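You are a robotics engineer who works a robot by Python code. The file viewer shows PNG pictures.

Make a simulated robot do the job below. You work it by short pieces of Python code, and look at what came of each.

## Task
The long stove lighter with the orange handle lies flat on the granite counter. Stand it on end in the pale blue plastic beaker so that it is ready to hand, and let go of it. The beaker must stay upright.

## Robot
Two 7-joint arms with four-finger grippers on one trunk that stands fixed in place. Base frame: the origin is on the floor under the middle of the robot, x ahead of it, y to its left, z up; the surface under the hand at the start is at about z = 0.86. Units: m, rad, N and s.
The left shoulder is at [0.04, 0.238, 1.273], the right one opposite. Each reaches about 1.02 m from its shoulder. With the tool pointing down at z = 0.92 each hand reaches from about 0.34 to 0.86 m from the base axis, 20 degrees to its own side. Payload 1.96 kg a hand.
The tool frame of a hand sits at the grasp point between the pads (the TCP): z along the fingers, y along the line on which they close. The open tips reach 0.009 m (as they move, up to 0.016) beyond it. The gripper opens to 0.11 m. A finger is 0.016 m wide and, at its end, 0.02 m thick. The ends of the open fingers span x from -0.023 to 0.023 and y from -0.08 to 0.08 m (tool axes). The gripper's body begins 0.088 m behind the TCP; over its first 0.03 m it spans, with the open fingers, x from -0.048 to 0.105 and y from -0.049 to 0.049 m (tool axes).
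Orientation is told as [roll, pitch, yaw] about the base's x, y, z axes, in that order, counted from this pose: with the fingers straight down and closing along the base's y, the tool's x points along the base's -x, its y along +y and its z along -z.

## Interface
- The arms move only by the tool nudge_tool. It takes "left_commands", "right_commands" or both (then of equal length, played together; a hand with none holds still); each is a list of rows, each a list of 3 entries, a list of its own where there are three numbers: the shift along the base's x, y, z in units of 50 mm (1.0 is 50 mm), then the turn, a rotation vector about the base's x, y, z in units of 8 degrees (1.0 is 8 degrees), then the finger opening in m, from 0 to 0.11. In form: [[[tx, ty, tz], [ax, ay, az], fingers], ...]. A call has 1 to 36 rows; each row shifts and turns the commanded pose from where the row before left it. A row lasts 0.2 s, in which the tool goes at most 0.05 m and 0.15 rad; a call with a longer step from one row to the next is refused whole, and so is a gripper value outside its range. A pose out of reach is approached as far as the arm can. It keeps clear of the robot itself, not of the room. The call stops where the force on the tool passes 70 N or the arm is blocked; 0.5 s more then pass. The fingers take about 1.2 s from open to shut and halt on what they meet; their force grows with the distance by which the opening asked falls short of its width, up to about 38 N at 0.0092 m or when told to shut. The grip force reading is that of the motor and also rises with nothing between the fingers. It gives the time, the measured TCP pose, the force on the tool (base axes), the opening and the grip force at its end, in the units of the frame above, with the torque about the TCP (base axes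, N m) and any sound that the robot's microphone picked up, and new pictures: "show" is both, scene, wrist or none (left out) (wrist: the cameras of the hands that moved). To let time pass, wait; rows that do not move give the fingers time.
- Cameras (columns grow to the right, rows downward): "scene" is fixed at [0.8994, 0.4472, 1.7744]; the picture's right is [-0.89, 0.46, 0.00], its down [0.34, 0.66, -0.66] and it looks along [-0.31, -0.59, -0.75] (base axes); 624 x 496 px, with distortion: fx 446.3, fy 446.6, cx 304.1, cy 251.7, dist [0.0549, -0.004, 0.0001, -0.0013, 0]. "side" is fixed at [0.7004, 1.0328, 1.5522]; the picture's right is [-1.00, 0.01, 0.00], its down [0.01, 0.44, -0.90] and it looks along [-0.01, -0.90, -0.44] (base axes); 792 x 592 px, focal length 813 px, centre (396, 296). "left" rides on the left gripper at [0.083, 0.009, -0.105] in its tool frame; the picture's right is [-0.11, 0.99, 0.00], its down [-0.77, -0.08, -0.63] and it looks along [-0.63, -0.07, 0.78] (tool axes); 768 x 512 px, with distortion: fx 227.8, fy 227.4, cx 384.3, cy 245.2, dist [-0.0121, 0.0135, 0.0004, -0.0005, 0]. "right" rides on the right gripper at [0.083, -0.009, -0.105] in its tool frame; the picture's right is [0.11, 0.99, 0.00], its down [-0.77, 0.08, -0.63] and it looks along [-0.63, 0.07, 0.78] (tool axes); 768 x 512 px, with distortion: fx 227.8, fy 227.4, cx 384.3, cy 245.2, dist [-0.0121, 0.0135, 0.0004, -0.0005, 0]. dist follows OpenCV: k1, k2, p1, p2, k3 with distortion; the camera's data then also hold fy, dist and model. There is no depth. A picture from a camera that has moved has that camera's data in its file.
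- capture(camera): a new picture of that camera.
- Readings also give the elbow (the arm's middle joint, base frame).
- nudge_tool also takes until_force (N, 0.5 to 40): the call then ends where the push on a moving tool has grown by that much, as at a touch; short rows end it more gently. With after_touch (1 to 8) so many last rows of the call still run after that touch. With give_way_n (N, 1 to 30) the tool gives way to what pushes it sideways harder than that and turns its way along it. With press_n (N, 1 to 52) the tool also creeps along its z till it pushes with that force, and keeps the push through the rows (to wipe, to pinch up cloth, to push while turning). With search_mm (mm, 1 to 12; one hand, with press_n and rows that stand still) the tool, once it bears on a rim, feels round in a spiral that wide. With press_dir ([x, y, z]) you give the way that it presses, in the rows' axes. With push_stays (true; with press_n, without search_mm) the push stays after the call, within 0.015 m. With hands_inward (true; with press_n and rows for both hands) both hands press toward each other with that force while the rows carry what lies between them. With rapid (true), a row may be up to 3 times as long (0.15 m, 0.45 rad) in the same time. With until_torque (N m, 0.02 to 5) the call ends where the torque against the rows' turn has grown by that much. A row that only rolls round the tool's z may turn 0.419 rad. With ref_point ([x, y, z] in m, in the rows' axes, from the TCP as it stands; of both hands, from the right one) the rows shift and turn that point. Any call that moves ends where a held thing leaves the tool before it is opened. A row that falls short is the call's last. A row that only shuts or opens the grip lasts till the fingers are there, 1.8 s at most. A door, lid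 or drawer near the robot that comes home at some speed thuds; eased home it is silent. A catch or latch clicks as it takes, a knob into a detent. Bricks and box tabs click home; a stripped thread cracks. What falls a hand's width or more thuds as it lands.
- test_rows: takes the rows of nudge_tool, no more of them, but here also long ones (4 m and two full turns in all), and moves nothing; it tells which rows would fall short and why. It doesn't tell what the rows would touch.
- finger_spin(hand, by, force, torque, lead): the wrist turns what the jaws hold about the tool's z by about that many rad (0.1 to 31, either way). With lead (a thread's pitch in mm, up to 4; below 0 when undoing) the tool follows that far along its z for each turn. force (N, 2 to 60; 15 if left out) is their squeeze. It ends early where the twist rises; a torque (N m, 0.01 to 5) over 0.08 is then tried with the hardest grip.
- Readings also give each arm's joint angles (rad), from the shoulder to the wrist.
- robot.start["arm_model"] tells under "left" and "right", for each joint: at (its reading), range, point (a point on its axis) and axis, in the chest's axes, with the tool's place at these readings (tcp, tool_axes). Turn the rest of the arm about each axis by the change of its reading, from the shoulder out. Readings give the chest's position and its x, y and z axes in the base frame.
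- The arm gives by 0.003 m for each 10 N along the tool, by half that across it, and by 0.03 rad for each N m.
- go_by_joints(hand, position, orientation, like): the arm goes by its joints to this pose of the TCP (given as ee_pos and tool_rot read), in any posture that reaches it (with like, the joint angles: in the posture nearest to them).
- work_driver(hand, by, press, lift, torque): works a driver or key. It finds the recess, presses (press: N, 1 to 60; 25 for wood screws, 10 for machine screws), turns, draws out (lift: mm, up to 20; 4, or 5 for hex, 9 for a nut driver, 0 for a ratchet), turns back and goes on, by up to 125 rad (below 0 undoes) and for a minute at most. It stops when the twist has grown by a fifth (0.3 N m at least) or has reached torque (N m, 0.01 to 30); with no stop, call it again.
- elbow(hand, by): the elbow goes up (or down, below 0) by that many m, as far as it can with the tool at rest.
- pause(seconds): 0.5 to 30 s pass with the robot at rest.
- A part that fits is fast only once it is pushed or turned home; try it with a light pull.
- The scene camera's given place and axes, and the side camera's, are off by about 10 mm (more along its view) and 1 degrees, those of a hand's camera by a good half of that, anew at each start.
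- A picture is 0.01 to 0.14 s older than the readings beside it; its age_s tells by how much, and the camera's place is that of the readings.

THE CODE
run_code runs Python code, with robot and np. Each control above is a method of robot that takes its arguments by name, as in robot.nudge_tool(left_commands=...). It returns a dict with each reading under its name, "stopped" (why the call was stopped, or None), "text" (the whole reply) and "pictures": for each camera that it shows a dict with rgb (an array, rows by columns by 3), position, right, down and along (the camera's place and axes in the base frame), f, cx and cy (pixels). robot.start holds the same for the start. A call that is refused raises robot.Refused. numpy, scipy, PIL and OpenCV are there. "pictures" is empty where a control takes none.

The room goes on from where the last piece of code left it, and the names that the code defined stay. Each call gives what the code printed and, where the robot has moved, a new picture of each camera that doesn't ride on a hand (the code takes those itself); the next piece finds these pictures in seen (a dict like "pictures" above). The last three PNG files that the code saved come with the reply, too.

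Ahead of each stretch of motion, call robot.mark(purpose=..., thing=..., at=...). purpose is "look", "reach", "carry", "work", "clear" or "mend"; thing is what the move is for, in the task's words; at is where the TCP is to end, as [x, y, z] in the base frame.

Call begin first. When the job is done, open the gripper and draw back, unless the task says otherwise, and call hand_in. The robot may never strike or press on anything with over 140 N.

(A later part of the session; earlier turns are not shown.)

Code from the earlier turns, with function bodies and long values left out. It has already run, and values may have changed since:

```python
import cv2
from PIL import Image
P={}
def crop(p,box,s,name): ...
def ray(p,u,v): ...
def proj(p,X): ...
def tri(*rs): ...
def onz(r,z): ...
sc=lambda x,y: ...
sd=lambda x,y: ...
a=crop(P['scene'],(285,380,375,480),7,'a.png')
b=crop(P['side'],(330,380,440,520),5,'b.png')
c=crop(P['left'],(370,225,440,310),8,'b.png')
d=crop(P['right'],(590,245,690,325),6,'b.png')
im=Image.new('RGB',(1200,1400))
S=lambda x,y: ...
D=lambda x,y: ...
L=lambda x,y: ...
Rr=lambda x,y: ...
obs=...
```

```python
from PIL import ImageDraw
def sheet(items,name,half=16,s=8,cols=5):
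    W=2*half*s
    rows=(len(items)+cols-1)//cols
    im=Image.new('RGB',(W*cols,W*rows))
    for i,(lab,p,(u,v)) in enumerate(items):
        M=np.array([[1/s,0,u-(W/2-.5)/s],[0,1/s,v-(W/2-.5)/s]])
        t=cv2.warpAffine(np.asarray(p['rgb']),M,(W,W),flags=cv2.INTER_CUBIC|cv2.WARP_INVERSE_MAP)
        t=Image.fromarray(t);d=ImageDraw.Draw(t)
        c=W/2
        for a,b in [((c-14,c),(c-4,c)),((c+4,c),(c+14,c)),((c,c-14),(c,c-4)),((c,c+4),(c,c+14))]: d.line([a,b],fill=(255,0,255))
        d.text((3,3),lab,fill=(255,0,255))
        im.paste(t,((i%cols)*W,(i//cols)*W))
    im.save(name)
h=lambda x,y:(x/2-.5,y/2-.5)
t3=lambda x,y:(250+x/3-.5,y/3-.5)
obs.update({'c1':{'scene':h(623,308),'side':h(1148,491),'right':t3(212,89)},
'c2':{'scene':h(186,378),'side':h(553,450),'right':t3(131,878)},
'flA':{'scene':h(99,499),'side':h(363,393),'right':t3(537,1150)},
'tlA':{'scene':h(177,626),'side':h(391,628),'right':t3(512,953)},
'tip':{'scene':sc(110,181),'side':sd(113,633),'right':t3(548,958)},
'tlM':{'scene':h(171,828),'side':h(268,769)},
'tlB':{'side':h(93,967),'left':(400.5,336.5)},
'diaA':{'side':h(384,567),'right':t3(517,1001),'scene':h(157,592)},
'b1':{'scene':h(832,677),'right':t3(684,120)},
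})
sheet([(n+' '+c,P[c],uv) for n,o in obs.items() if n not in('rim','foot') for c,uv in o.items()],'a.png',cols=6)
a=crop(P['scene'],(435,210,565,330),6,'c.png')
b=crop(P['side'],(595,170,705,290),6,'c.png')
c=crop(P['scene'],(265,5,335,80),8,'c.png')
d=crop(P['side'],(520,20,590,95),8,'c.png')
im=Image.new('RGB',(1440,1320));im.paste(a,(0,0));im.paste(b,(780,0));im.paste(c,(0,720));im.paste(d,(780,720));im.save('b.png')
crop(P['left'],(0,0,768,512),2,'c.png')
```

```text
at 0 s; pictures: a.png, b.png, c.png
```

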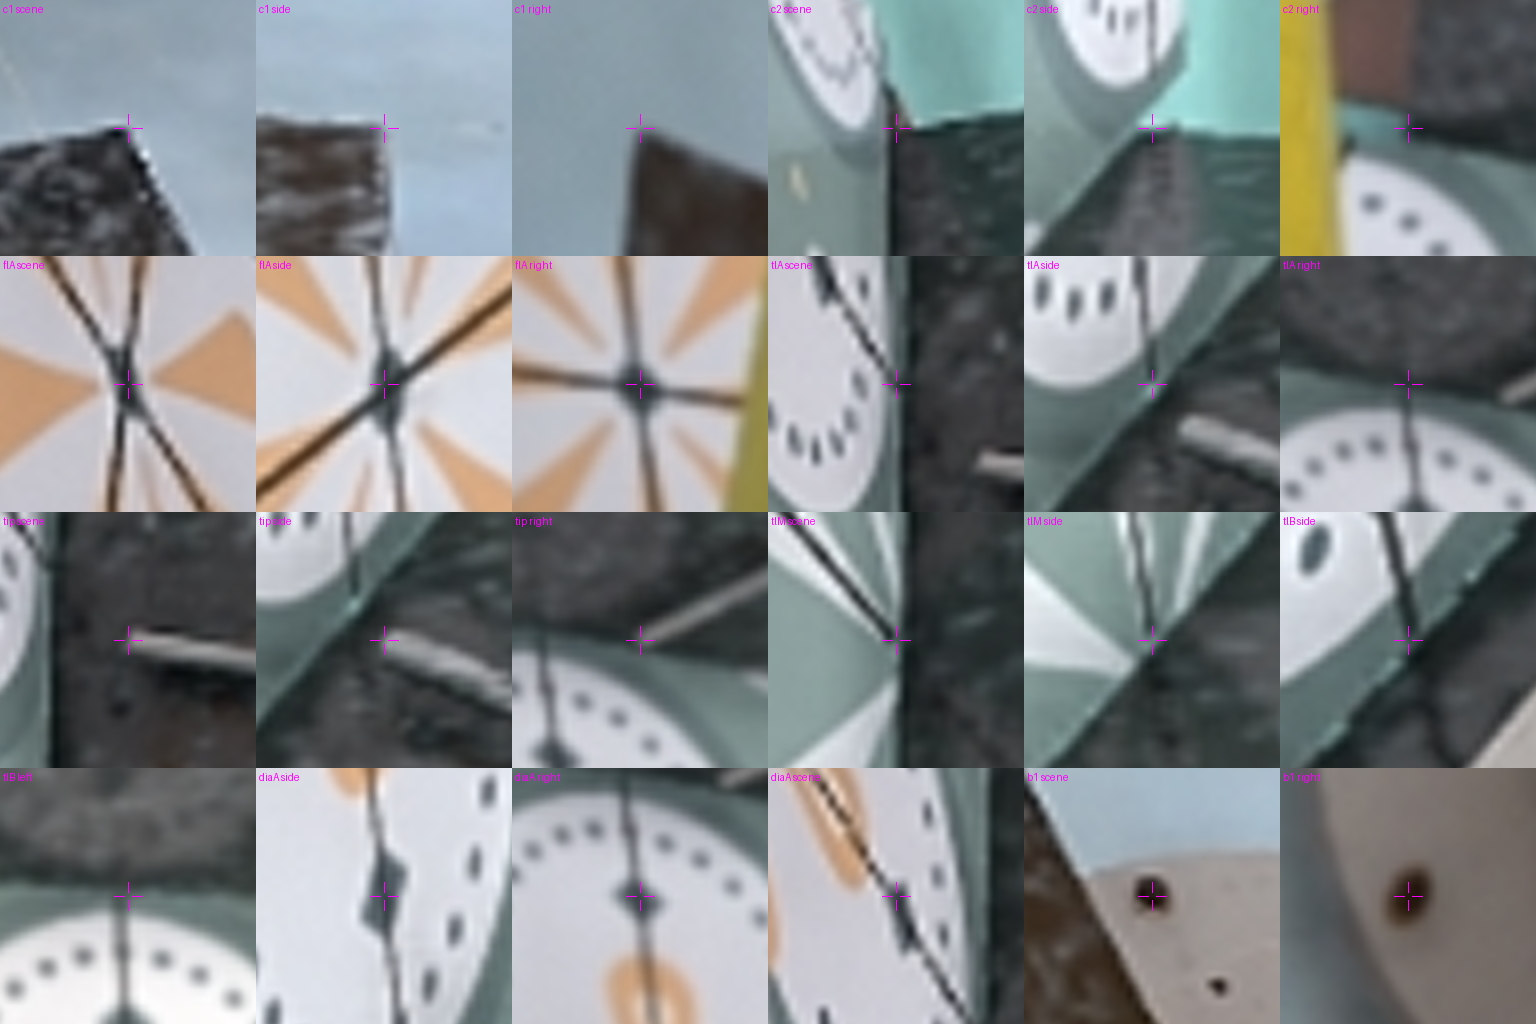

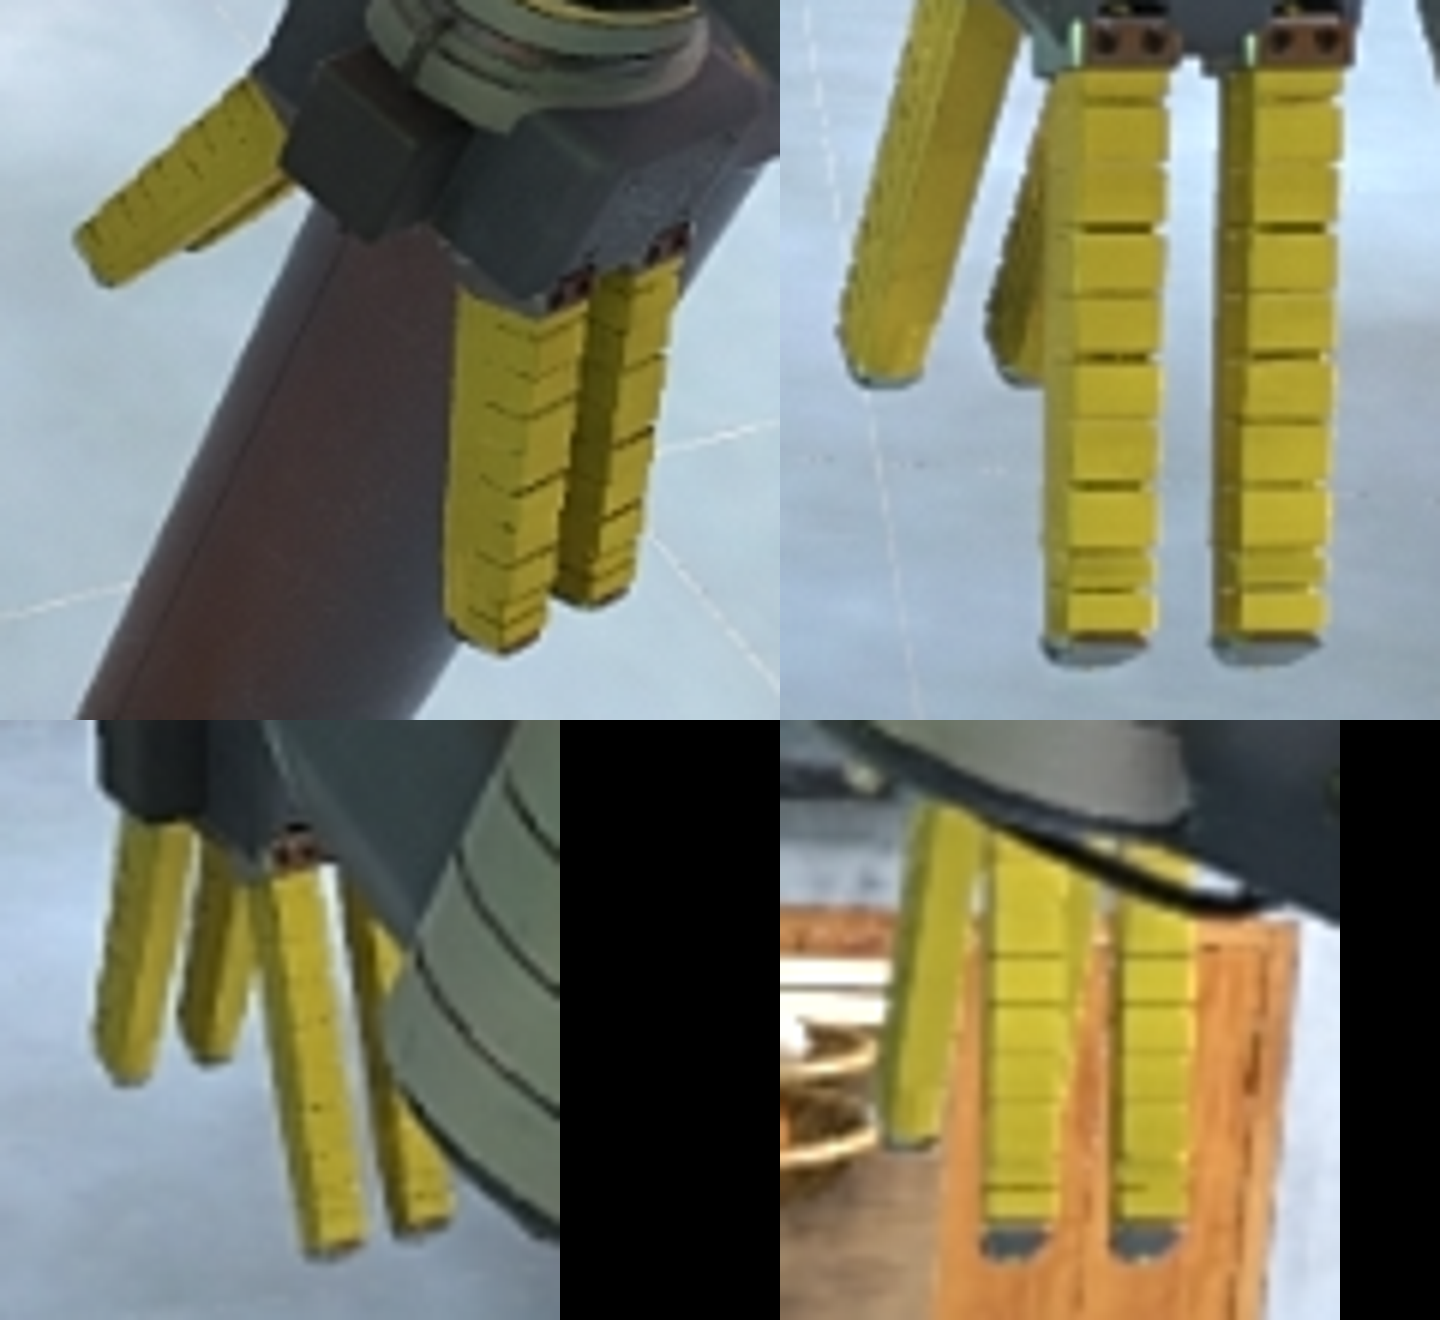

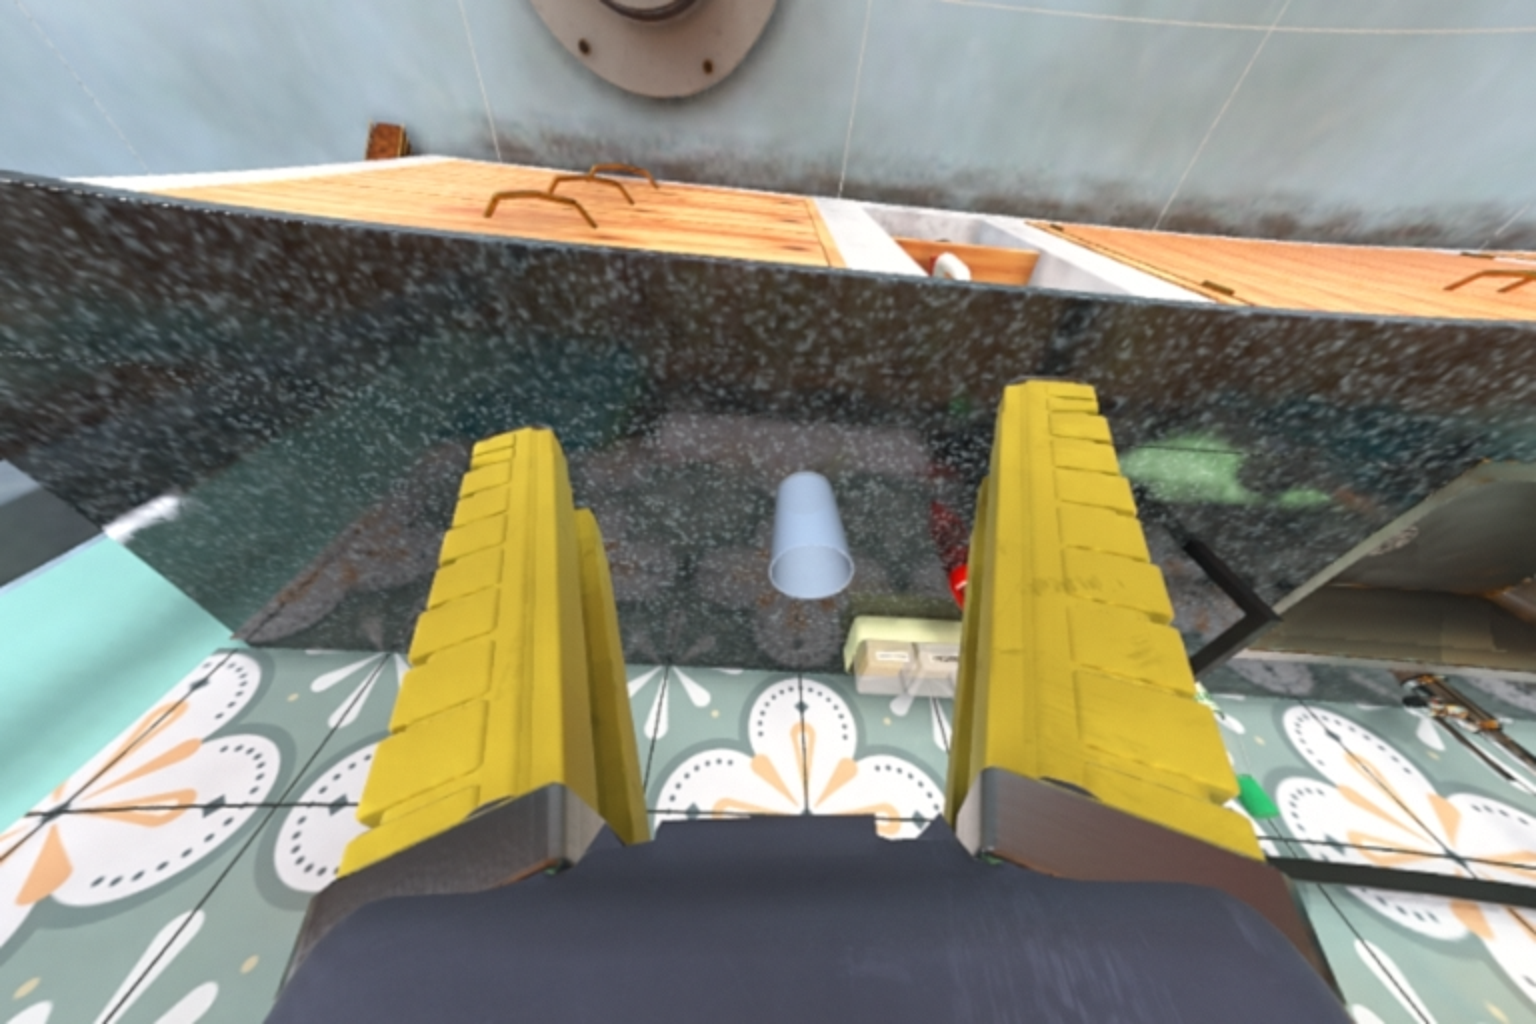

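```python
from scipy.optimize import least_squares
from scipy.spatial.transform import Rotation as Rot, Slerp
def adj(n,c,du,dv): obs[n][c]=(obs[n][c][0]+du,obs[n][c][1]+dv)
adj('flA','scene',-.3,-.4);adj('flA','side',.6,.6);adj('flA','right',-.2,.3)
adj('tlA','scene',.8,.5);adj('tlA','side',.2,1.5);adj('diaA','right',-.3,.5);adj('diaA','scene',.8,3)
adj('tlB','left',-.9,-1);adj('tlB','side',.8,0);adj('tlM','scene',.5,1);adj('tlM','side',0,.7)
obs.pop('c2')
obs['tlM']['left']=h(669,665)
obs['b1']['left']=h(585,47)
obs['b2']={'left':h(708,66),'right':t3(825,191)}
obs['diaB']={'left':h(802,707),'side':h(75,886)}
obs['flC']={'left':h(60,812),'side':h(542,255),'scene':h(124,233)}
obs['neck']={'scene':sc(440,232),'side':sd(412,752)}
obs['buttTop']={'scene':sc(838,285),'side':sd(818,893)}
for n,o in obs.items(): print(n,tri(*[ray(P[c],*uv) for c,uv in o.items()]))
Lp=np.array(robot.start['left_ee_pos']);Rp=np.array(robot.start['right_ee_pos'])
fing=[('side',Lp,.015,(595+330/6-.5,170+635/6-.5)),('side',Lp,-.015,(595+501/6-.5,170+635/6-.5)),
('scene',Lp,.015,(435+521/6-.5,210+633/6-.5)),('scene',Lp,-.015,(435+611/6-.5,210+590/6-.5)),
('side',Rp,.015,(520+242/8-.5,20+502/8-.5)),('side',Rp,-.015,(520+374/8-.5,20+502/8-.5)),
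('scene',Rp,.015,(265+337/8-.5,5+522/8-.5)),('scene',Rp,-.015,(265+425/8-.5,5+497/8-.5))]
cams=['scene','side','left','right']
def corr(p,d):
    q=dict(p);R=np.array([p['right'],p['down'],p['along']]).T
    U,_,Vt=np.linalg.svd(R);R=U@Vt
    q['position']=np.array(p['position'])+R@d[:3]
    R2=R@Rot.from_rotvec(d[3:]).as_matrix()
    q['right'],q['down'],q['along']=R2.T
    return q
names=list(obs)
X0=np.array([tri(*[ray(P[c],*uv) for c,uv in obs[n].items()])[0] for n in names])
def res(x):
    dd=x[:24].reshape(4,6);X=x[27:].reshape(-1,3);r=[]
    Q={c:corr(P[c],dd[i]) for i,c in enumerate(cams)}
    for i,c in enumerate(cams):
        k=1 if i<2 else .55
        r+=list(dd[i]/(k*np.array([.007,.007,.012,.011,.011,.011])))
    for n,Xi in zip(names,X):
        for c,uv in obs[n].items(): r+=list((proj(Q[c],Xi)[0]-uv)/(1.5 if n in('foot','neck','buttTop') else .6))
        if n in('c1','tlA','tlM','tlB','foot'): r.append((Xi[2]-x[26])/.002)
    for c,p,dx,uv in fing: r+=list((proj(Q[c],p+[dx,x[24],-x[25]])[0]-uv)/.8)
    r+=[(x[24]-.078)/.003,(x[25]-.002)/.004]
    return np.array(r)
s=least_squares(res,np.r_[np.zeros(24),.078,.002,.85,X0.ravel()],loss='soft_l1',x_scale=.01)
DD={c:s.x[6*i:6*i+6] for i,c in enumerate(cams)}
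print(DD,s.x[24:27],s.cost)
sd_=np.sqrt(np.diag(np.linalg.inv(s.jac.T@s.jac)));print(sd_[24:27])
for n,Xi,e in zip(names,s.x[27:].reshape(-1,3),sd_[27:].reshape(-1,3)): print(n,Xi,e,[np.round(proj(corr(P[c],DD[c]),Xi)[0]-uv,1) for c,uv in obs[n].items()])
```

```text
rim (array([0.7113, 0.1957, 0.9787]), [0.0081, 0.0045, 0.0056, 0.0037])
foot (array([0.711 , 0.1968, 0.845 ]), [0.0112, 0.0045, 0.0101, 0.0054])
c1 (array([ 0.2741, -0.6759,  0.8404]), [0.0141, 0.0013, 0.0129])
flA (array([ 1.0672, -0.3398,  1.0802]), [0.011, 0.0074, 0.0051])
tlA (array([ 1.068 , -0.3396,  0.8441]), [0.0142, 0.0066, 0.0087])
tip (array([ 1.0516, -0.2956,  0.8576]), [0.0117, 0.0065, 0.0066])
tlM (array([ 1.121 , -0.0959,  0.8357]), [0.0097, 0.0091, 0.0085])
tlB (array([1.1537, 0.1623, 0.8454]), [0.004, 0.004])
diaA (array([ 1.0694, -0.3397,  0.9105]), [0.0079, 0.005, 0.0114])
b1 (array([ 0.1566, -0.1643,  0.2056]), [0.0734, 0.0618, 0.0584])
b2 (array([0.226 , 0.0782, 0.0273]), [0.0071, 0.0071])
diaB (array([1.1542, 0.1624, 0.9125]), [0.0032, 0.0032])
flC (array([ 0.9777, -0.8697,  1.0672]), [0.0052, 0.0074, 0.0066])
neck (array([ 0.976 , -0.2495,  0.8482]), [0.0062, 0.0062])
buttTop (array([ 0.8769, -0.1727,  0.855 ]), [0.0067, 0.0067])
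{'scene': array([0.0095, 0.0031, 0.0141, 0.0048, 0.0104, 0.0035]), 'side': array([-0.0034,  0.0021,  0.0002,  0.0051,  0.0081,  0.0016]), 'left': array([-0.0008,  0.0017, -0.0023, -0.004 , -0.0071, -0.0017]), 'right': array([-0.0013,  0.002 , -0.0028,  0.0039,  0.0037, -0.0039])} [0.0786 0.0038 0.8508] 121.06435277503546
[0.0025 0.0032 0.0047]
rim [0.7028 0.1954 0.9838] [0.002  0.0027 0.0038] [array([-0.1, -0.2]), array([-0.3, -0.3]), array([ 0.6, -0.3]), array([ 0.1, -0.9])]
foot [0.703  0.1954 0.8515] [0.0026 0.0033 0.0047] [array([ 0.5, -0.8]), array([0.1, 0.8]), array([0.5, 1.5]), array([-1.1, -0.5])]
c1 [ 0.2624 -0.669   0.85  ] [0.0029 0.0047 0.0048] [array([ 0.4, -1.4]), array([0.1, 0.1]), array([-0. ,  0.2])]
flA [ 1.0497 -0.337   1.0832] [0.0027 0.0037 0.0041] [array([-0.2,  0.2]), array([0.3, 0. ]), array([-0. ,  0.1])]
tlA [ 1.0507 -0.3369  0.8502] [0.0032 0.0046 0.0049] [array([0.4, 1.3]), array([ 0.1, -0.4]), array([-0.8,  0.7])]
tip [ 1.0341 -0.2928  0.8641] [0.0031 0.0037 0.0049] [array([-0.1, -0. ]), array([0.2, 0.2]), array([-0.1,  0.5])]
tlM [ 1.1002 -0.0891  0.8509] [0.0037 0.0036 0.0048] [array([ 0.2, -0.1]), array([-0.1,  0.2]), array([-0.2,  0.3])]
tlB [1.1493 0.1562 0.8514] [0.0045 0.0039 0.0048] [array([0. , 0.2]), array([-0.3,  0.3])]
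diaA [ 1.051  -0.3365  0.916 ] [0.003  0.0038 0.0047] [array([-0.2,  0. ]), array([ 0.1, -0.1]), array([ 0.1, -0.2])]
b1 [ 0.1717 -0.1713  0.0567] [0.0063 0.0085 0.0282] [array([-30.8,  31.1]), array([ 0.7, -0.2]), array([-1.8, -0.1])]
b2 [0.224  0.0703 0.0422] [0.0059 0.0055 0.016 ] [array([0. , 0.2]), array([ 0. , -0.2])]
diaB [1.1491 0.1575 0.9184] [0.0044 0.0041 0.0047] [array([-0.1,  0.1]), array([0., 0.])]
flC [ 0.9506 -0.8268  1.0864] [0.0027 0.0101 0.0061] [array([ 0. , -0.3]), array([ 0.4, -1.3]), array([-0.3,  0.5])]
neck [ 0.9553 -0.2269  0.8687] [0.0036 0.0087 0.0077] [array([-0.3,  0.2]), array([ 0.3, -0.1])]
buttTop [ 0.8597 -0.1532  0.8741] [0.0031 0.0077 0.0072] [array([ 0.2, -0.2]), array([-0.2,  0.1])]
at 0 s; pictures: none, as the robot has not moved
```

```python
obs['b1'].pop('scene')
s=least_squares(res,s.x,loss='soft_l1',x_scale=.01)
DD={c:s.x[6*i:6*i+6] for i,c in enumerate(cams)}
print(DD,s.x[24:27],s.cost)
W=dict(zip(names,s.x[27:].reshape(-1,3)))
for n in ['rim','foot','tip','neck','buttTop']: print(n,W[n])
Q={c:corr(P[c],DD[c]) for c in cams}
AM=robot.start['arm_model'];CH=np.array(robot.start['chest position'])
def fk(q,arm='right',pts=False):
    m=AM[arm];R=np.eye(3);t=np.zeros(3);J=[]
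    for i in range(7):
        p=np.array(m['point'][i]);a=np.array(m['axis'][i]);a/=np.linalg.norm(a)
        J.append(R@p+t+CH)
        Ri=Rot.from_rotvec(a*(q[i]-m['at'][i])).as_matrix()
        t=t+R@(p-Ri@p);R=R@Ri
    p=R@np.array(m['tcp'])+t+CH;Rt=R@np.array(m['tool_axes']).T
    return (p,Rt,np.array(J)) if pts else (p,Rt)
R0=np.diag([-1.,1,-1])
def rpy2R(r): return Rot.from_euler('xyz',r).as_matrix()@R0
def R2rpy(R): return Rot.from_matrix(R@R0.T).as_euler('xyz')
q0=np.array(robot.start['right_joint angles'])
for e in [.035,.1,.2,.3,.4,.5,.7]:
    q=q0.copy();q[3]=e;J=fk(q,pts=True)[2];print(e,np.linalg.norm(J[5]-J[1]))
u=W['tip']-W['buttTop'];u[2]=0;print(np.linalg.norm(u));u/=np.linalg.norm(u);az=np.arctan2(u[1],u[0]);print(np.degrees(az))
sh=np.array([.04,-.2383,0])+CH
for al in [20,25,30,35,40,45,50]:
    a=np.radians(al);g=W['buttTop']+u*.04;g[2]=.875
    z=u*np.sin(a)+np.array([0,0,-np.cos(a)])
    print(al,np.linalg.norm(g-.228*z-sh))
```

```text
{'scene': array([ 0.0041,  0.0046,  0.0137,  0.0087,  0.0159, -0.0013]), 'side': array([-0.0031, -0.0002,  0.0025,  0.0051,  0.0085, -0.0003]), 'left': array([-0.0002,  0.0004, -0.0007, -0.0083, -0.0061,  0.002 ]), 'right': array([ 0.0015, -0.0001, -0.0027, -0.0012,  0.0026, -0.0063])} [0.077  0.0015 0.8544] 11.309608116454275
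rim [0.7017 0.1948 0.9861]
foot [0.7016 0.1951 0.8548]
tip [ 1.0316 -0.2905  0.8672]
neck [ 0.9531 -0.2248  0.872 ]
buttTop [ 0.858  -0.1522  0.8771]
0.035 0.7870230114886243
0.1 0.788326098916134
0.2 0.7887303326015096
0.3 0.7871940047246159
0.4 0.7837211366001957
0.5 0.7783208236758413
0.7 0.7617995424607158
0.221934550304079
-38.54868361633466
20 0.817866380958521
25 0.8074340580647412
30 0.7982278678516082
35 0.7903618348234049
40 0.7839369631874298
45 0.7790383204065182
50 0.7757323813285166
at 0 s; pictures: none, as the robot has not moved
```

```python
ZC=.855
def Rgrasp(az,al): return (Rot.from_euler('z',az)*Rot.from_euler('y',-al)).as_matrix()@R0
def rows_from(poses,p,R):
    rows=[]
    for (p2,R2,g) in poses:
        rows.append([list(map(float,(p2-p)/.05)),list(map(float,Rot.from_matrix(R2@R.T).as_rotvec()/np.radians(8))),float(g)])
        p,R=p2,R2
    return rows
def interp(pa,Ra,pb,Rb,ts,g):
    rv=Rot.from_matrix(Rb@Ra.T).as_rotvec()
    return [(pa+(pb-pa)*t,Rot.from_rotvec(rv*t).as_matrix()@Ra,g) for t in ts]
butt=W['buttTop']-u*.004
pS=np.array(robot.start['right_ee_pos']);RS=rpy2R(robot.start['right_tool_rot'])
for al,dg in [(30,.03),(33,.035),(35,.035),(38,.04),(40,.04)]:
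    Rg=Rgrasp(az,np.radians(al));g=butt+u*dg;g[2]=ZC+.027
    pre=g-.09*Rg[:,2]
    lift=g+np.array([-.06,.03,.16])
    Rp_=Rgrasp(np.radians(-90),np.radians(al-78));pp=np.array([.70,.21,1.20])
    Rf=Rgrasp(np.radians(-90),np.radians(al-66));pf=np.array([.70,.23,1.04])
    poses=interp(pS,RS,pre,Rg,np.linspace(0,1,7)[1:],.06)+interp(pre,Rg,g,Rg,[.5,1],.06)+interp(g,Rg,lift,Rg,[.5,1],.06)+interp(lift,Rg,pp,Rp_,np.linspace(0,1,9)[1:],.06)+interp(pp,Rp_,pf,Rf,[.5,1],.06)
    r=robot.test_rows(right_commands=rows_from(poses,pS,RS))
    print(al,dg,g,r['text'])
print(r.keys())
```

```text
30 0.03 [ 0.8784 -0.1684  0.882 ] right hand would fall short: row 3, 4, 5, 6, 7, 8, 9, 10, 11, 12, 13, 14, 15, 16, 17, 18, 19, 20 (row 3: the arm would meet the robot's body; short by 0.006 m and 0.0 rad; another posture of the arm reaches the last pose)
33 0.035 [ 0.8823 -0.1715  0.882 ] right hand would fall short: row 3, 4, 5, 6, 7, 8, 9, 10, 11, 12, 13, 14, 15, 16, 17, 18, 19, 20 (row 3: the arm would meet the robot's body; short by 0.016 m and 0.017 rad; another posture of the arm reaches the last pose)
35 0.035 [ 0.8823 -0.1715  0.882 ] right hand would fall short: row 3, 4, 5, 6, 7, 8, 9, 10, 11, 12, 13, 14, 15, 16, 17, 18, 19, 20 (row 3: the arm would meet the robot's body; short by 0.022 m and 0.035 rad; another posture of the arm reaches the last pose)
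38 0.04 [ 0.8862 -0.1746  0.882 ] right hand would fall short: row 3, 4, 5, 6, 7, 8, 9, 10, 11, 12, 13, 14, 15, 16, 17, 18, 19, 20 (row 3: the arm would meet the robot's body; short by 0.028 m and 0.035 rad; another posture of the arm reaches the last pose)
40 0.04 [ 0.8862 -0.1746  0.882 ] right hand would fall short: row 3, 4, 5, 6, 7, 8, 9, 10, 11, 12, 13, 14, 15, 16, 17, 18, 19, 20 (row 3: the arm would meet the robot's body; short by 0.034 m and 0.052 rad; another posture of the arm reaches the last pose)
dict_keys(['stopped', 'text', 'right hand would fall short', 'pictures'])
at 0 s; pictures: scene, side
```

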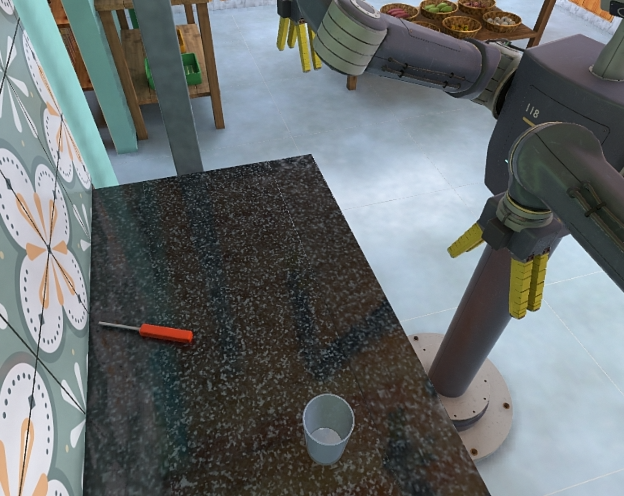

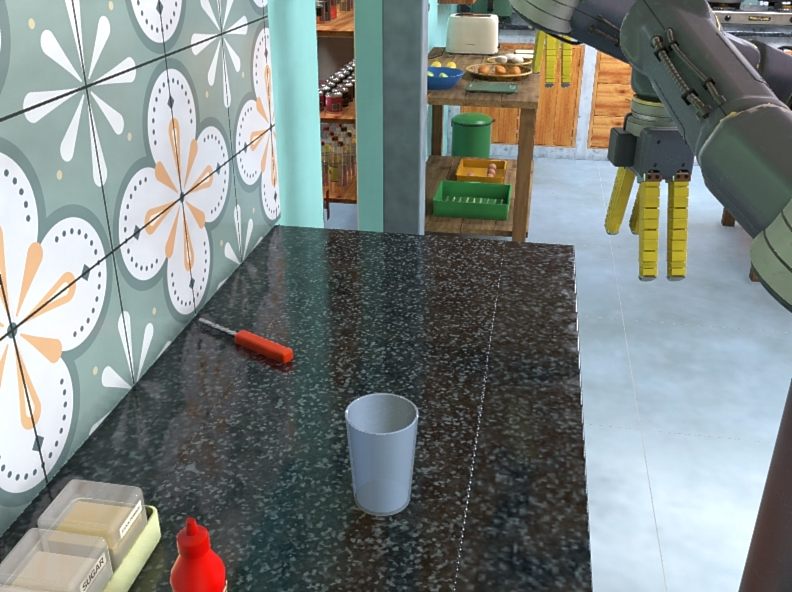

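```python
rng=np.array(AM['right']['range'])
def ik(p,R,qs,w=1e-3,fix=None):
    def f(q):
        a,b=fk(q)
        r=np.r_[a-p,.3*Rot.from_matrix(b@R.T).as_rotvec(),w*(q-qs)]
        if fix is not None: r=np.r_[r,.3*(q[2]-fix)]
        return r
    s=least_squares(f,np.clip(qs,rng[:,0]+.02,rng[:,1]-.02),bounds=(rng[:,0]+.01,rng[:,1]-.01))
    return s.x,np.linalg.norm(s.fun[:6])
al=36;dg=.036
Rg=Rgrasp(az,np.radians(al));g=butt+u*dg;g[2]=ZC+.027
pre=g-.07*Rg[:,2]+[0,0,.04]
rs=np.random.RandomState(0)
for fix in [1.3,.7,0,-.7,-1.3]:
    sols=[]
    for k in range(14):
        q,e=ik(pre,Rg,rs.uniform(rng[:,0],rng[:,1]),1e-5,fix)
        if e<1e-3 and abs(q[2]-fix)<.02 and not any(np.abs(q-z).max()<.1 for z in sols): sols.append(q)
    for q in sols: print(fix,np.round(q,2),fk(q,pts=True)[2][3])
print(q0)
Rf=Rgrasp(np.radians(-90),np.radians(al-66));pf=np.array([.70,.23,1.04])
Rp_=Rgrasp(np.radians(-90),np.radians(al-78));pp=np.array([.70,.21,1.20])
for (p_,R_) in [(pp,Rp_),(pf,Rf)]:
  print(R_[:,2])
  for fix in [.7,0,-.7,-1.3]:
    sols=[]
    for k in range(10):
        q,e=ik(p_,R_,rs.uniform(rng[:,0],rng[:,1]),1e-5,fix)
        if e<1e-3 and abs(q[2]-fix)<.02 and not any(np.abs(q-z).max()<.1 for z in sols): sols.append(q)
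    for q in sols: print(fix,np.round(q,2),fk(q,pts=True)[2][3])
```

```text
0 [ 1.01 -0.26 -0.    0.91 -0.04 -1.79  1.34] [ 0.4185 -0.1243  1.0739]
0 [ 1.01 -0.26  0.    0.91  1.98  1.79 -2.92] [ 0.4185 -0.1243  1.0739]
-0.7 [ 1.11  0.01 -0.7   0.91  0.69 -1.93  1.76] [ 0.4465 -0.2216  1.0987]
-0.7 [ 1.11  0.01 -0.7   0.91  2.57  1.93 -2.63] [ 0.4465 -0.2216  1.0987]
-1.3 [ 1.31  0.14 -1.3   0.91  1.16 -1.79  1.98] [ 0.469  -0.2685  1.1679]
[ 1.943 -0.124  1.361  1.946  0.449  2.039  0.576]
[-0.      0.6691 -0.7431]
-0.7 [ 1.37 -0.16 -0.7   0.95 -2.46  1.87 -1.24] [ 0.4686 -0.145   1.2128]
-1.3 [ 1.6  -0.02 -1.3   0.95 -1.69  1.42 -1.05] [ 0.4806 -0.1979  1.2939]
-1.3 [ 1.6  -0.02 -1.3   0.95  2.26 -1.42  2.91] [ 0.4806 -0.1979  1.2939]
[-0.     0.5   -0.866]
-0.7 [ 1.22 -0.28 -0.7   0.8   1.56 -1.86  2.96] [ 0.4409 -0.0951  1.1516]
-1.3 [ 1.41 -0.16 -1.3   0.8   2.01 -1.49  2.89] [ 0.4671 -0.1375  1.2141]
-1.3 [ 1.41 -0.16 -1.3   0.8  -2.    1.49 -1.12] [ 0.4671 -0.1375  1.2141]
at 0 s; pictures: none, as the robot has not moved
```

```python
qA=np.array([1.25,.1,-1.1,.91,1.0,-1.85,1.9])
qA,e=ik(pre,Rg,qA,1e-4,-1.2);print(qA,e)
qg,e=ik(g,Rg,qA,1e-4,-1.2);print(qg,e,fk(qg,pts=True)[2])
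lift=g+np.array([-.06,.03,.12])
for phi in [45,60,75,90,105]:
  for fx in [-.9,-1.3,-1.8]:
    q=qg.copy();ph=np.radians(phi);hd=np.array([np.cos(ph),np.sin(ph),0]);B=np.array([.7017,.195,0])
    Rp_=Rgrasp(ph-np.pi,np.radians(al-80));pp=B+hd*.03+[0,0,1.20]
    Rf=Rgrasp(ph-np.pi,np.radians(al-66));pf=B+hd*.04+[0,0,1.04]
    poses=interp(g,Rg,lift,Rg,[.5,1],.06)+interp(lift,Rg,pp,Rp_,np.linspace(0,1,6)[1:],.06)+interp(pp,Rp_,pf,Rf,[.5,1],.06)
    qs=[];es=[]
    for p_,R_,_ in poses:
        q,e=ik(p_,R_,q,1e-4,fx);qs.append(q);es.append(e)
    qs=np.array(qs)
    print(phi,fx,round(max(es),4),np.round(qs[6],2),np.round(qs[-1],2),np.round(np.minimum(qs-rng[:,0],rng[:,1]-qs).min(0),2))
```

```text
[ 1.2714  0.127  -1.2     0.9066  1.0938 -1.8306  1.9565] 1.0490138587988144e-08
[ 1.228  -0.0176 -1.2     0.4307  0.8758 -1.376   1.6616] 2.44063514462698e-07 [[ 0.0392 -0.1613  1.2739]
 [ 0.0392 -0.2385  1.2739]
 [ 0.1642 -0.2362  1.2293]
 [ 0.4593 -0.2     1.1365]
 [ 0.5681 -0.1833  1.1039]
 [ 0.7784 -0.0887  1.0663]
 [ 0.8036 -0.1088  1.0218]]
45 -0.9 0.1182 [ 1.68 -0.39 -0.91  0.11  1.77 -1.36  2.99] [ 1.44 -0.39 -0.91  0.17  1.57 -1.31  2.99] [1.29 0.01 1.66 0.08 1.09 0.64 0.01]
45 -1.3 0.116 [ 1.7  -0.39 -1.31  0.12  2.15 -1.32  2.99] [ 1.47 -0.39 -1.31  0.16  1.95 -1.27  2.99] [1.27 0.01 1.26 0.08 0.72 0.88 0.01]
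45 -1.8 0.1112 [ 1.82 -0.06 -1.9   0.88  2.53 -0.79  2.99] [ 1.52 -0.39 -1.81  0.18  2.43 -1.21  2.99] [1.15 0.01 0.66 0.14 0.33 1.2  0.01]
60 -0.9 0.086 [ 1.67 -0.39 -0.9   0.21  1.82 -1.49  2.99] [ 1.42 -0.39 -0.91  0.29  1.57 -1.45  2.99] [1.3  0.01 1.66 0.17 1.04 0.64 0.01]
60 -1.3 0.0857 [ 1.64 -0.22 -1.32  0.53  2.16 -1.31  2.99] [ 1.48 -0.39 -1.3   0.26  1.94 -1.37  2.99] [1.33 0.01 1.25 0.2  0.7  0.87 0.01]
60 -1.8 0.0587 [ 1.83 -0.02 -1.85  1.    2.46 -0.83  2.99] [ 1.55 -0.39 -1.8   0.29  2.41 -1.28  2.99] [1.14 0.01 0.71 0.25 0.4  1.2  0.01]
75 -0.9 0.0486 [ 1.47 -0.17 -0.91  0.77  1.88 -1.53  2.99] [ 1.33 -0.3  -0.9   0.59  1.61 -1.6   2.99] [1.5  0.1  1.65 0.55 0.98 0.63 0.01]
75 -1.3 0.0339 [ 1.59 -0.04 -1.32  0.91  2.15 -1.26  2.99] [ 1.43 -0.22 -1.31  0.65  1.94 -1.41  2.99] [1.38 0.18 1.25 0.62 0.72 0.87 0.01]
75 -1.8 0.0078 [ 1.83  0.01 -1.8   1.1   2.4  -0.89  2.99] [ 1.61 -0.15 -1.81  0.84  2.28 -1.09  2.99] [1.14 0.25 0.76 0.8  0.45 1.2  0.01]
90 -0.9 0.002 [ 1.44 -0.13 -0.9   0.91  1.99 -1.66  2.99] [ 1.28 -0.24 -0.9   0.77  1.71 -1.73  2.93] [1.52 0.16 1.66 0.73 0.88 0.61 0.01]
90 -1.3 0.0 [ 1.59 -0.04 -1.3   0.92  2.27 -1.38  2.87] [ 1.42 -0.18 -1.3   0.77  2.01 -1.49  2.87] [1.38 0.23 1.27 0.73 0.59 0.86 0.11]
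90 -1.8 0.0 [ 1.8  -0.04 -1.8   0.92  2.74 -1.11  2.61] [ 1.6  -0.17 -1.8   0.77  2.45 -1.21  2.7 ] [1.16 0.23 0.77 0.73 0.12 1.2  0.3 ]
105 -0.9 0.0 [ 1.51 -0.2  -0.9   0.65  2.22 -1.84  2.71] [ 1.34 -0.29 -0.9   0.58  1.86 -1.82  2.63] [1.46 0.11 1.67 0.54 0.64 0.58 0.29]
105 -1.3 0.0 [ 1.62 -0.14 -1.3   0.65  2.54 -1.64  2.58] [ 1.44 -0.25 -1.3   0.58  2.19 -1.63  2.56] [1.35 0.16 1.27 0.54 0.32 0.84 0.42]
105 -1.8 0.0194 [ 1.78 -0.07 -1.76  0.83  2.85 -1.31  2.42] [ 1.58 -0.24 -1.8   0.58  2.65 -1.43  2.41] [1.19 0.16 0.77 0.54 0.01 1.19 0.58]
at 0 s; pictures: none, as the robot has not moved
```

```python
Fz=np.diag([-1.,-1,1])
for fx in [.8,.4,0,-.4]:
    q1,e=ik(pre,Rg@Fz,np.array([1.01,-.26,0,.91,1.98,1.79,.2]),1e-4,fx);q2,e2=ik(g,Rg@Fz,q1,1e-4,fx);print(fx,np.round(q1,2),round(e,4),np.round(q2,2),round(e2,4))
qgB=q2
for phi in [-20,0,20,40,60]:
  for fx in [0,-.4,-.8]:
    ph=np.radians(phi);hd=np.array([np.cos(ph),np.sin(ph),0])
    Rp_=Rgrasp(ph-np.pi,np.radians(al-80))@Fz;pp=B+hd*.03+[0,0,1.20]
    Rf=Rgrasp(ph-np.pi,np.radians(al-66))@Fz;pf=B+hd*.04+[0,0,1.04]
    q1,e=ik(pp,Rp_,np.array([1.2,-.3,fx,1,2.4,1.6,-2]),1e-4,fx);q2,e2=ik(pf,Rf,q1,1e-4,fx)
    print(phi,fx,np.round(q1,2),round(e,4),np.round(q2,2),round(e2,4))
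for RR in [Rg,Rg@Fz]:
    poses=interp(pS,RS,pre,RR,np.linspace(0,1,21)[1:],.06)+interp(pre,RR,g,RR,[.5,1],.06)
    print(robot.test_rows(right_commands=rows_from(poses,pS,RS))['text'])
for t in np.linspace(0,1,11):
    p_,R_=fk(q0+(qA-q0)*t);print(round(t,1),p_,R_[:,2])
```

```text
0.8 [ 1.27 -0.39  0.79  0.5   1.44  1.42  0.37] 0.0353 [ 1.16 -0.33  0.8   0.43  1.51  1.17  0.52] 0.0
0.4 [ 1.07 -0.39  0.39  0.85  1.74  1.61  0.18] 0.0089 [ 1.12 -0.27  0.4   0.43  1.84  1.27  0.54] 0.0
0 [ 1.01 -0.26  0.    0.91  1.98  1.79  0.22] 0.0 [ 1.1  -0.2   0.    0.43  2.16  1.36  0.58] 0.0
-0.4 [ 1.04 -0.1  -0.4   0.91  2.3   1.91  0.36] 0.0 [ 1.12 -0.12 -0.4   0.43  2.51  1.41  0.66] 0.0
-20 0 [ 1.22 -0.39 -0.4   1.09  2.28  2.15 -2.99] 0.1209 [ 1.05 -0.39 -0.32  0.99  2.36  2.05 -2.99] 0.1064
-20 -0.4 [ 1.23 -0.39 -0.59  1.13  2.22  2.3  -2.99] 0.0648 [ 1.04 -0.39 -0.53  1.05  2.3   2.19 -2.97] 0.0542
-20 -0.8 [ 1.33 -0.39 -0.82  1.06  2.28  2.43 -2.94] 0.0152 [ 1.18 -0.39 -0.81  0.88  2.55  2.14 -2.72] 0.0097
0 0 [ 1.19 -0.39 -0.41  1.11  2.54  1.89 -2.99] 0.1141 [ 1.05 -0.39 -0.36  0.92  2.61  1.78 -2.99] 0.1058
0 -0.4 [ 1.21 -0.39 -0.59  1.13  2.49  2.02 -2.99] 0.0589 [ 1.06 -0.39 -0.55  0.98  2.57  1.9  -2.99] 0.0474
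0 -0.8 [ 1.3  -0.34 -0.82  1.15  2.56  2.17 -2.99] 0.0079 [ 1.16 -0.36 -0.8   0.94  2.71  1.99 -2.95] 0.0
20 0 [ 1.17 -0.39 -0.45  1.11  2.75  1.7  -2.99] 0.1322 [ 1.03 -0.39 -0.43  0.91  2.78  1.58 -2.99] 0.1342
20 -0.4 [ 1.21 -0.39 -0.61  1.11  2.73  1.79 -2.99] 0.0892 [ 1.07 -0.39 -0.61  0.92  2.8   1.67 -2.99] 0.0865
20 -0.8 [ 1.26 -0.25 -0.86  1.3   2.85  1.94 -2.99] 0.036 [ 1.1  -0.32 -0.85  1.05  2.85  1.81 -2.99] 0.0498
40 0 [ 1.12 -0.39 -0.5   1.19  2.85  1.58 -2.99] 0.1754 [ 0.98 -0.39 -0.52  0.97  2.85  1.44 -2.99] 0.186
40 -0.4 [ 1.12 -0.32 -0.68  1.31  2.85  1.69 -2.99] 0.1365 [ 1.01 -0.39 -0.68  0.98  2.85  1.52 -2.99] 0.1511
40 -0.8 [ 1.16 -0.22 -0.88  1.46  2.85  1.81 -2.99] 0.1093 [ 1.01 -0.28 -0.91  1.2   2.85  1.68 -2.99] 0.1245
60 0 [ 1.04 -0.39 -0.57  1.31  2.85  1.51 -2.99] 0.2395 [ 0.91 -0.39 -0.61  1.04  2.85  1.3  -2.99] 0.2524
60 -0.4 [ 1.04 -0.29 -0.75  1.47  2.85  1.6  -2.99] 0.2071 [ 0.95 -0.39 -0.76  1.04  2.85  1.38 -2.99] 0.2253
60 -0.8 [ 1.08 -0.19 -0.93  1.59  2.85  1.68 -2.99] 0.1866 [ 0.94 -0.23 -0.99  1.35  2.85  1.56 -2.99] 0.1976
right hand would fall short: row 10, 11, 12, 13, 14, 15, 16, 17, 18, 19, 20, 21, 22 (row 10: the arm would meet the robot's body; short by 0.022 m and 0.035 rad; another posture of the arm reaches the last pose)
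every row is in reach
0.0 [ 0.3737 -0.5498  1.2582] [-0.0006 -0.0008 -1.    ]
0.1 [ 0.3219 -0.6381  1.3656] [-0.2691 -0.4643 -0.8438]
0.2 [ 0.3008 -0.671   1.529 ] [-0.4607 -0.7941 -0.3965]
0.3 [ 0.3318 -0.6206  1.7089] [-0.4867 -0.8485  0.2076]
0.4 [ 0.4229 -0.4868  1.8458] [-0.3045 -0.5971  0.7421]
0.5 [ 0.5604 -0.3018  1.8849] [ 0.0449 -0.1444  0.9885]
0.6 [ 0.7111 -0.1201  1.8004] [0.4424 0.3109 0.8412]
0.7 [0.8344 0.0032 1.6092] [0.7408 0.5645 0.3642]
0.8 [0.8998 0.0342 1.3651] [ 0.8346  0.4993 -0.2327]
0.9 [ 0.8996 -0.0266  1.1366] [ 0.7123  0.1385 -0.6881]
1.0 [ 0.8509 -0.1465  0.9786] [ 0.4597 -0.3663 -0.809 ]
at 0 s; pictures: scene, side
```

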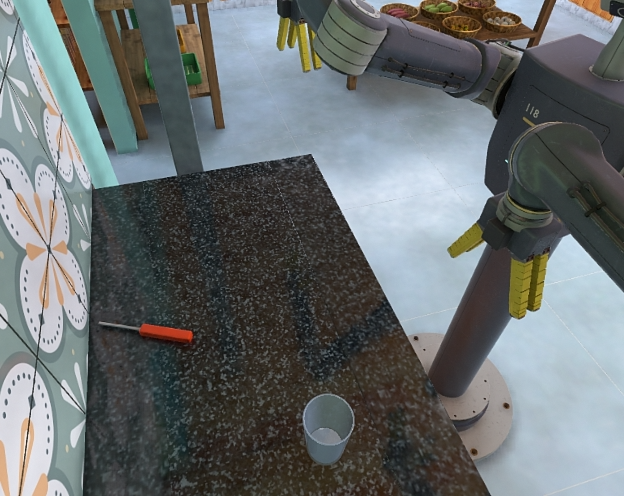

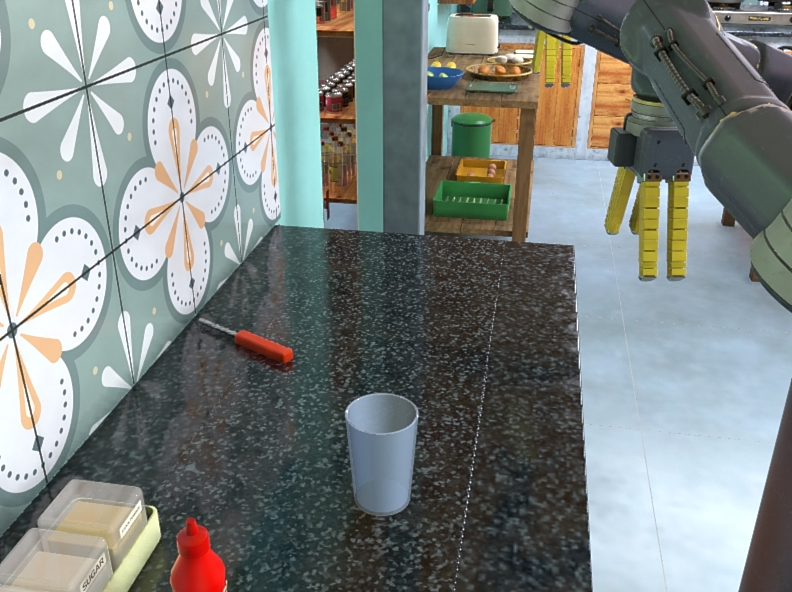

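```python
import time
RgT=Rg@Fz
dT=RgT.T@u   # lighter direction in the tool frame
tipT=RgT.T@(np.r_[W['tip'][:2],ZC+.011]-g)
print(dT,tipT)
def place(phi,psi,lean,tip):
    ph=np.radians(phi);Rv=Rgrasp(ph-np.pi,np.radians(al-90))@Fz
    l=np.array([np.cos(ph+np.radians(psi)),np.sin(ph+np.radians(psi)),0])
    R=Rot.from_rotvec(np.cross([0,0,1],l)*np.radians(lean)).as_matrix()@Rv
    return B+l*tip[0]+[0,0,tip[1]]-R@tipT,R
base=interp(pS,RS,pre,RgT,np.linspace(0,1,7)[1:],.06)+interp(pre,RgT,g,RgT,[1],.06)+interp(g,RgT,lift,RgT,[1],.06)
t0=time.time()
for psi in [0,180,90,-90]:
  for phi in [0,30,60,90]:
    pp,Rp_=place(phi,psi,8,(0,1.01));pf,Rf=place(phi,psi,24,(-.03,ZC+.004))
    poses=base+interp(lift,RgT,pp,Rp_,np.linspace(0,1,9)[1:],.06)+interp(pp,Rp_,pf,Rf,[.33,.67,1],.06)+[(pf-.08*Rf[:,2],Rf,.06)]
    print(psi,phi,robot.test_rows(right_commands=rows_from(poses,pS,RS))['text'],round(time.time()-t0))
```

```text
[0.809  0.     0.5878] [0.1443 0.     0.1246]
0 0 right hand would fall short: row 16, 17, 18, 19, 20 (row 16: the arm would meet the robot's body; short by 0.026 m and 0.157 rad; another posture of the arm reaches the last pose) 1
0 30 right hand would fall short: row 16 (row 16: the arm would meet the robot's body; short by 0.051 m and 0.279 rad; another posture of the arm reaches the last pose) 2
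0 60 right hand would fall short: row 15, 16, 17, 18, 19 (row 15: the arm would meet the robot's body; short by 0.042 m and 0.192 rad; another posture of the arm reaches the last pose) 3
0 90 right hand would fall short: row 15, 16, 17, 18, 19, 20 (row 15: the arm would meet the robot's body; short by 0.035 m and 0.14 rad; another posture of the arm reaches the last pose) 4
180 0 right hand would fall short: row 15, 16, 17, 18, 19, 20 (row 15: the arm would meet the robot's body; short by 0.003 m and 0.017 rad; another posture of the arm reaches the last pose) 5
180 30 right hand would fall short: row 15, 19, 20 (row 15: the arm would meet the robot's body; short by 0.051 m and 0.314 rad; another posture of the arm reaches the last pose) 5
180 60 right hand would fall short: row 14, 15, 16, 17, 18, 19, 20 (row 14: the arm would meet the robot's body; short by 0.011 m and 0.052 rad; another posture of the arm reaches the last pose) 6
180 90 right hand would fall short: row 15, 16, 17, 18, 19, 20 (row 15: the arm would meet the robot's body; short by 0.02 m and 0.105 rad; another posture of the arm reaches the last pose) 7
90 0 right hand would fall short: row 16, 17, 18, 19, 20 (row 16: the arm would meet the robot's body; short by 0.028 m and 0.157 rad; no clear posture reaches the last pose from here; it does with the tool turned by [0.0, -0.244, 0.105] rad about the base axes) 8
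90 30 right hand would fall short: row 16, 20 (row 16: the arm would meet the robot's body; short by 0.053 m and 0.279 rad; no clear posture reaches the last pose from here; it does with the tool turned by [0.017, -0.262, -0.07] rad about the base axes) 9
90 60 right hand would fall short: row 15, 16, 17, 18, 19 (row 15: the arm would meet the robot's body; short by 0.053 m and 0.244 rad; another posture of the arm reaches the last pose) 10
90 90 right hand would fall short: row 15, 16, 17, 18, 19, 20 (row 15: the arm would meet the robot's body; short by 0.025 m and 0.105 rad; another posture of the arm reaches the last pose) 11
-90 0 right hand would fall short: row 16, 17, 18, 19, 20 (row 16: the arm would meet the robot's body; short by 0.012 m and 0.087 rad; no clear posture reaches the last pose from here; it does with the tool turned by [0.0, 0.244, 0.105] rad about the base axes) 12
-90 30 right hand would fall short: row 15, 16, 18, 19, 20 (row 15: the arm would meet the robot's body; short by 0.03 m and 0.192 rad; another posture of the arm reaches the last pose) 13
-90 60 right hand would fall short: row 15, 16, 17, 18, 19, 20 (row 15: the arm would meet the robot's body; short by 0.047 m and 0.244 rad; another posture of the arm reaches the last pose) 14
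-90 90 right hand would fall short: row 15, 16, 17, 18, 19, 20 (row 15: the arm would meet the robot's body; short by 0.032 m and 0.157 rad; no clear posture reaches the last pose from here; it does with the tool turned by [-0.175, -0.314, -0.384] rad about the base axes) 15
at 0 s; pictures: scene, side
```

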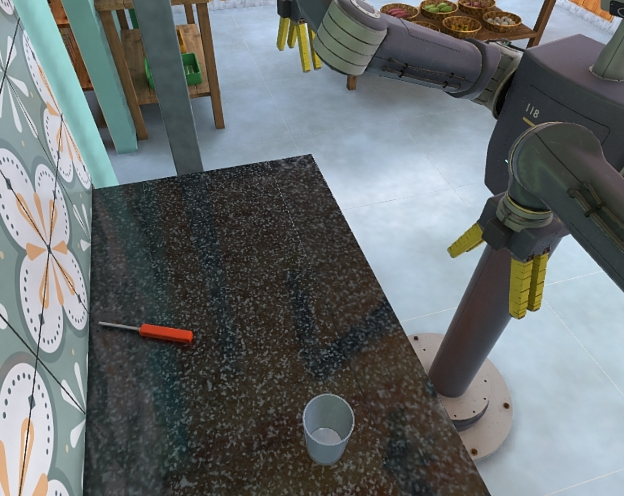

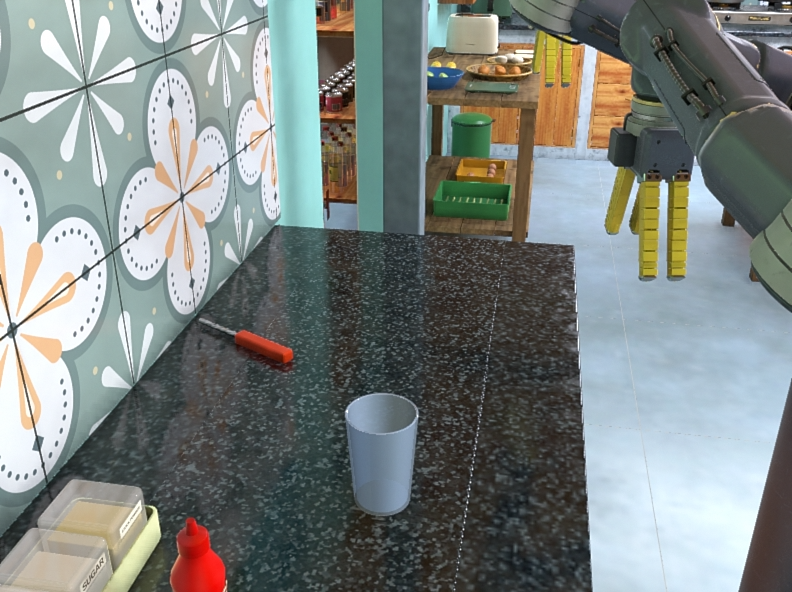

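```python
pL=np.array(robot.start['left_ee_pos']);RL=rpy2R(robot.start['left_tool_rot'])
for a_ in [50,60]:
  for d_ in [.02,.03]:
    for mode in ['under','top+','top-']:
      Rg_=Rgrasp(az,np.radians(a_))@(np.eye(3) if mode=='under' else Fz);g_=butt+u*d_;g_[2]=ZC+.03
      pre_=g_-.08*Rg_[:,2]+[0,0,.04]
      yaw={'under':az,'top+':az+np.pi,'top-':az-np.pi}[mode]
      ax=np.cross([0,0,-1],u)
      poses=[(pL+(pre_-pL)*t,(Rot.from_rotvec(ax*np.radians(a_)*t)*Rot.from_euler('z',yaw*t)).as_matrix()@R0,.06) for t in np.linspace(0,1,13)[1:]]+interp(pre_,Rg_,g_,Rg_,[.5,1],.06)
      print(a_,d_,mode,robot.test_rows(left_commands=rows_from(poses,pL,RL))['text'])
```

```text
50 0.02 under left hand would fall short: row 14 (row 14: joint 7 at its end (1 is at the shoulder); short by 0.031 m and 0.0 rad; no clear posture reaches the last pose from here)
50 0.02 top+ every row is in reach
50 0.02 top- left hand would fall short: row 4, 5, 6, 7, 8, 9, 10, 11, 12, 13, 14 (row 4: joint 7 at its end (1 is at the shoulder); short by 0.045 m and 0.314 rad; no clear posture reaches the last pose from here)
50 0.03 under left hand would fall short: row 14 (row 14: joint 7 at its end (1 is at the shoulder); short by 0.042 m and 0.0 rad; no clear posture reaches the last pose from here)
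50 0.03 top+ left hand would fall short: row 14 (row 14: the arm is stretched; short by 0.012 m and 0.0 rad; no clear posture reaches the last pose from here)
50 0.03 top- left hand would fall short: row 4, 5, 6, 7, 8, 9, 10, 11, 12, 13, 14 (row 4: joint 7 at its end (1 is at the shoulder); short by 0.04 m and 0.279 rad; no clear posture reaches the last pose from here)
60 0.02 under every row is in reach
60 0.02 top+ every row is in reach
60 0.02 top- left hand would fall short: row 4, 5, 6, 7, 8, 9, 10, 11, 12, 13, 14 (row 4: joint 7 at its end (1 is at the shoulder); short by 0.024 m and 0.157 rad; another posture of the arm reaches the last pose)
60 0.03 under every row is in reach
60 0.03 top+ every row is in reach
60 0.03 top- left hand would fall short: row 4, 5, 6, 7, 8, 9, 10, 11, 12, 13, 14 (row 4: joint 7 at its end (1 is at the shoulder); short by 0.024 m and 0.175 rad; another posture of the arm reaches the last pose)
at 0 s; pictures: scene, side
```

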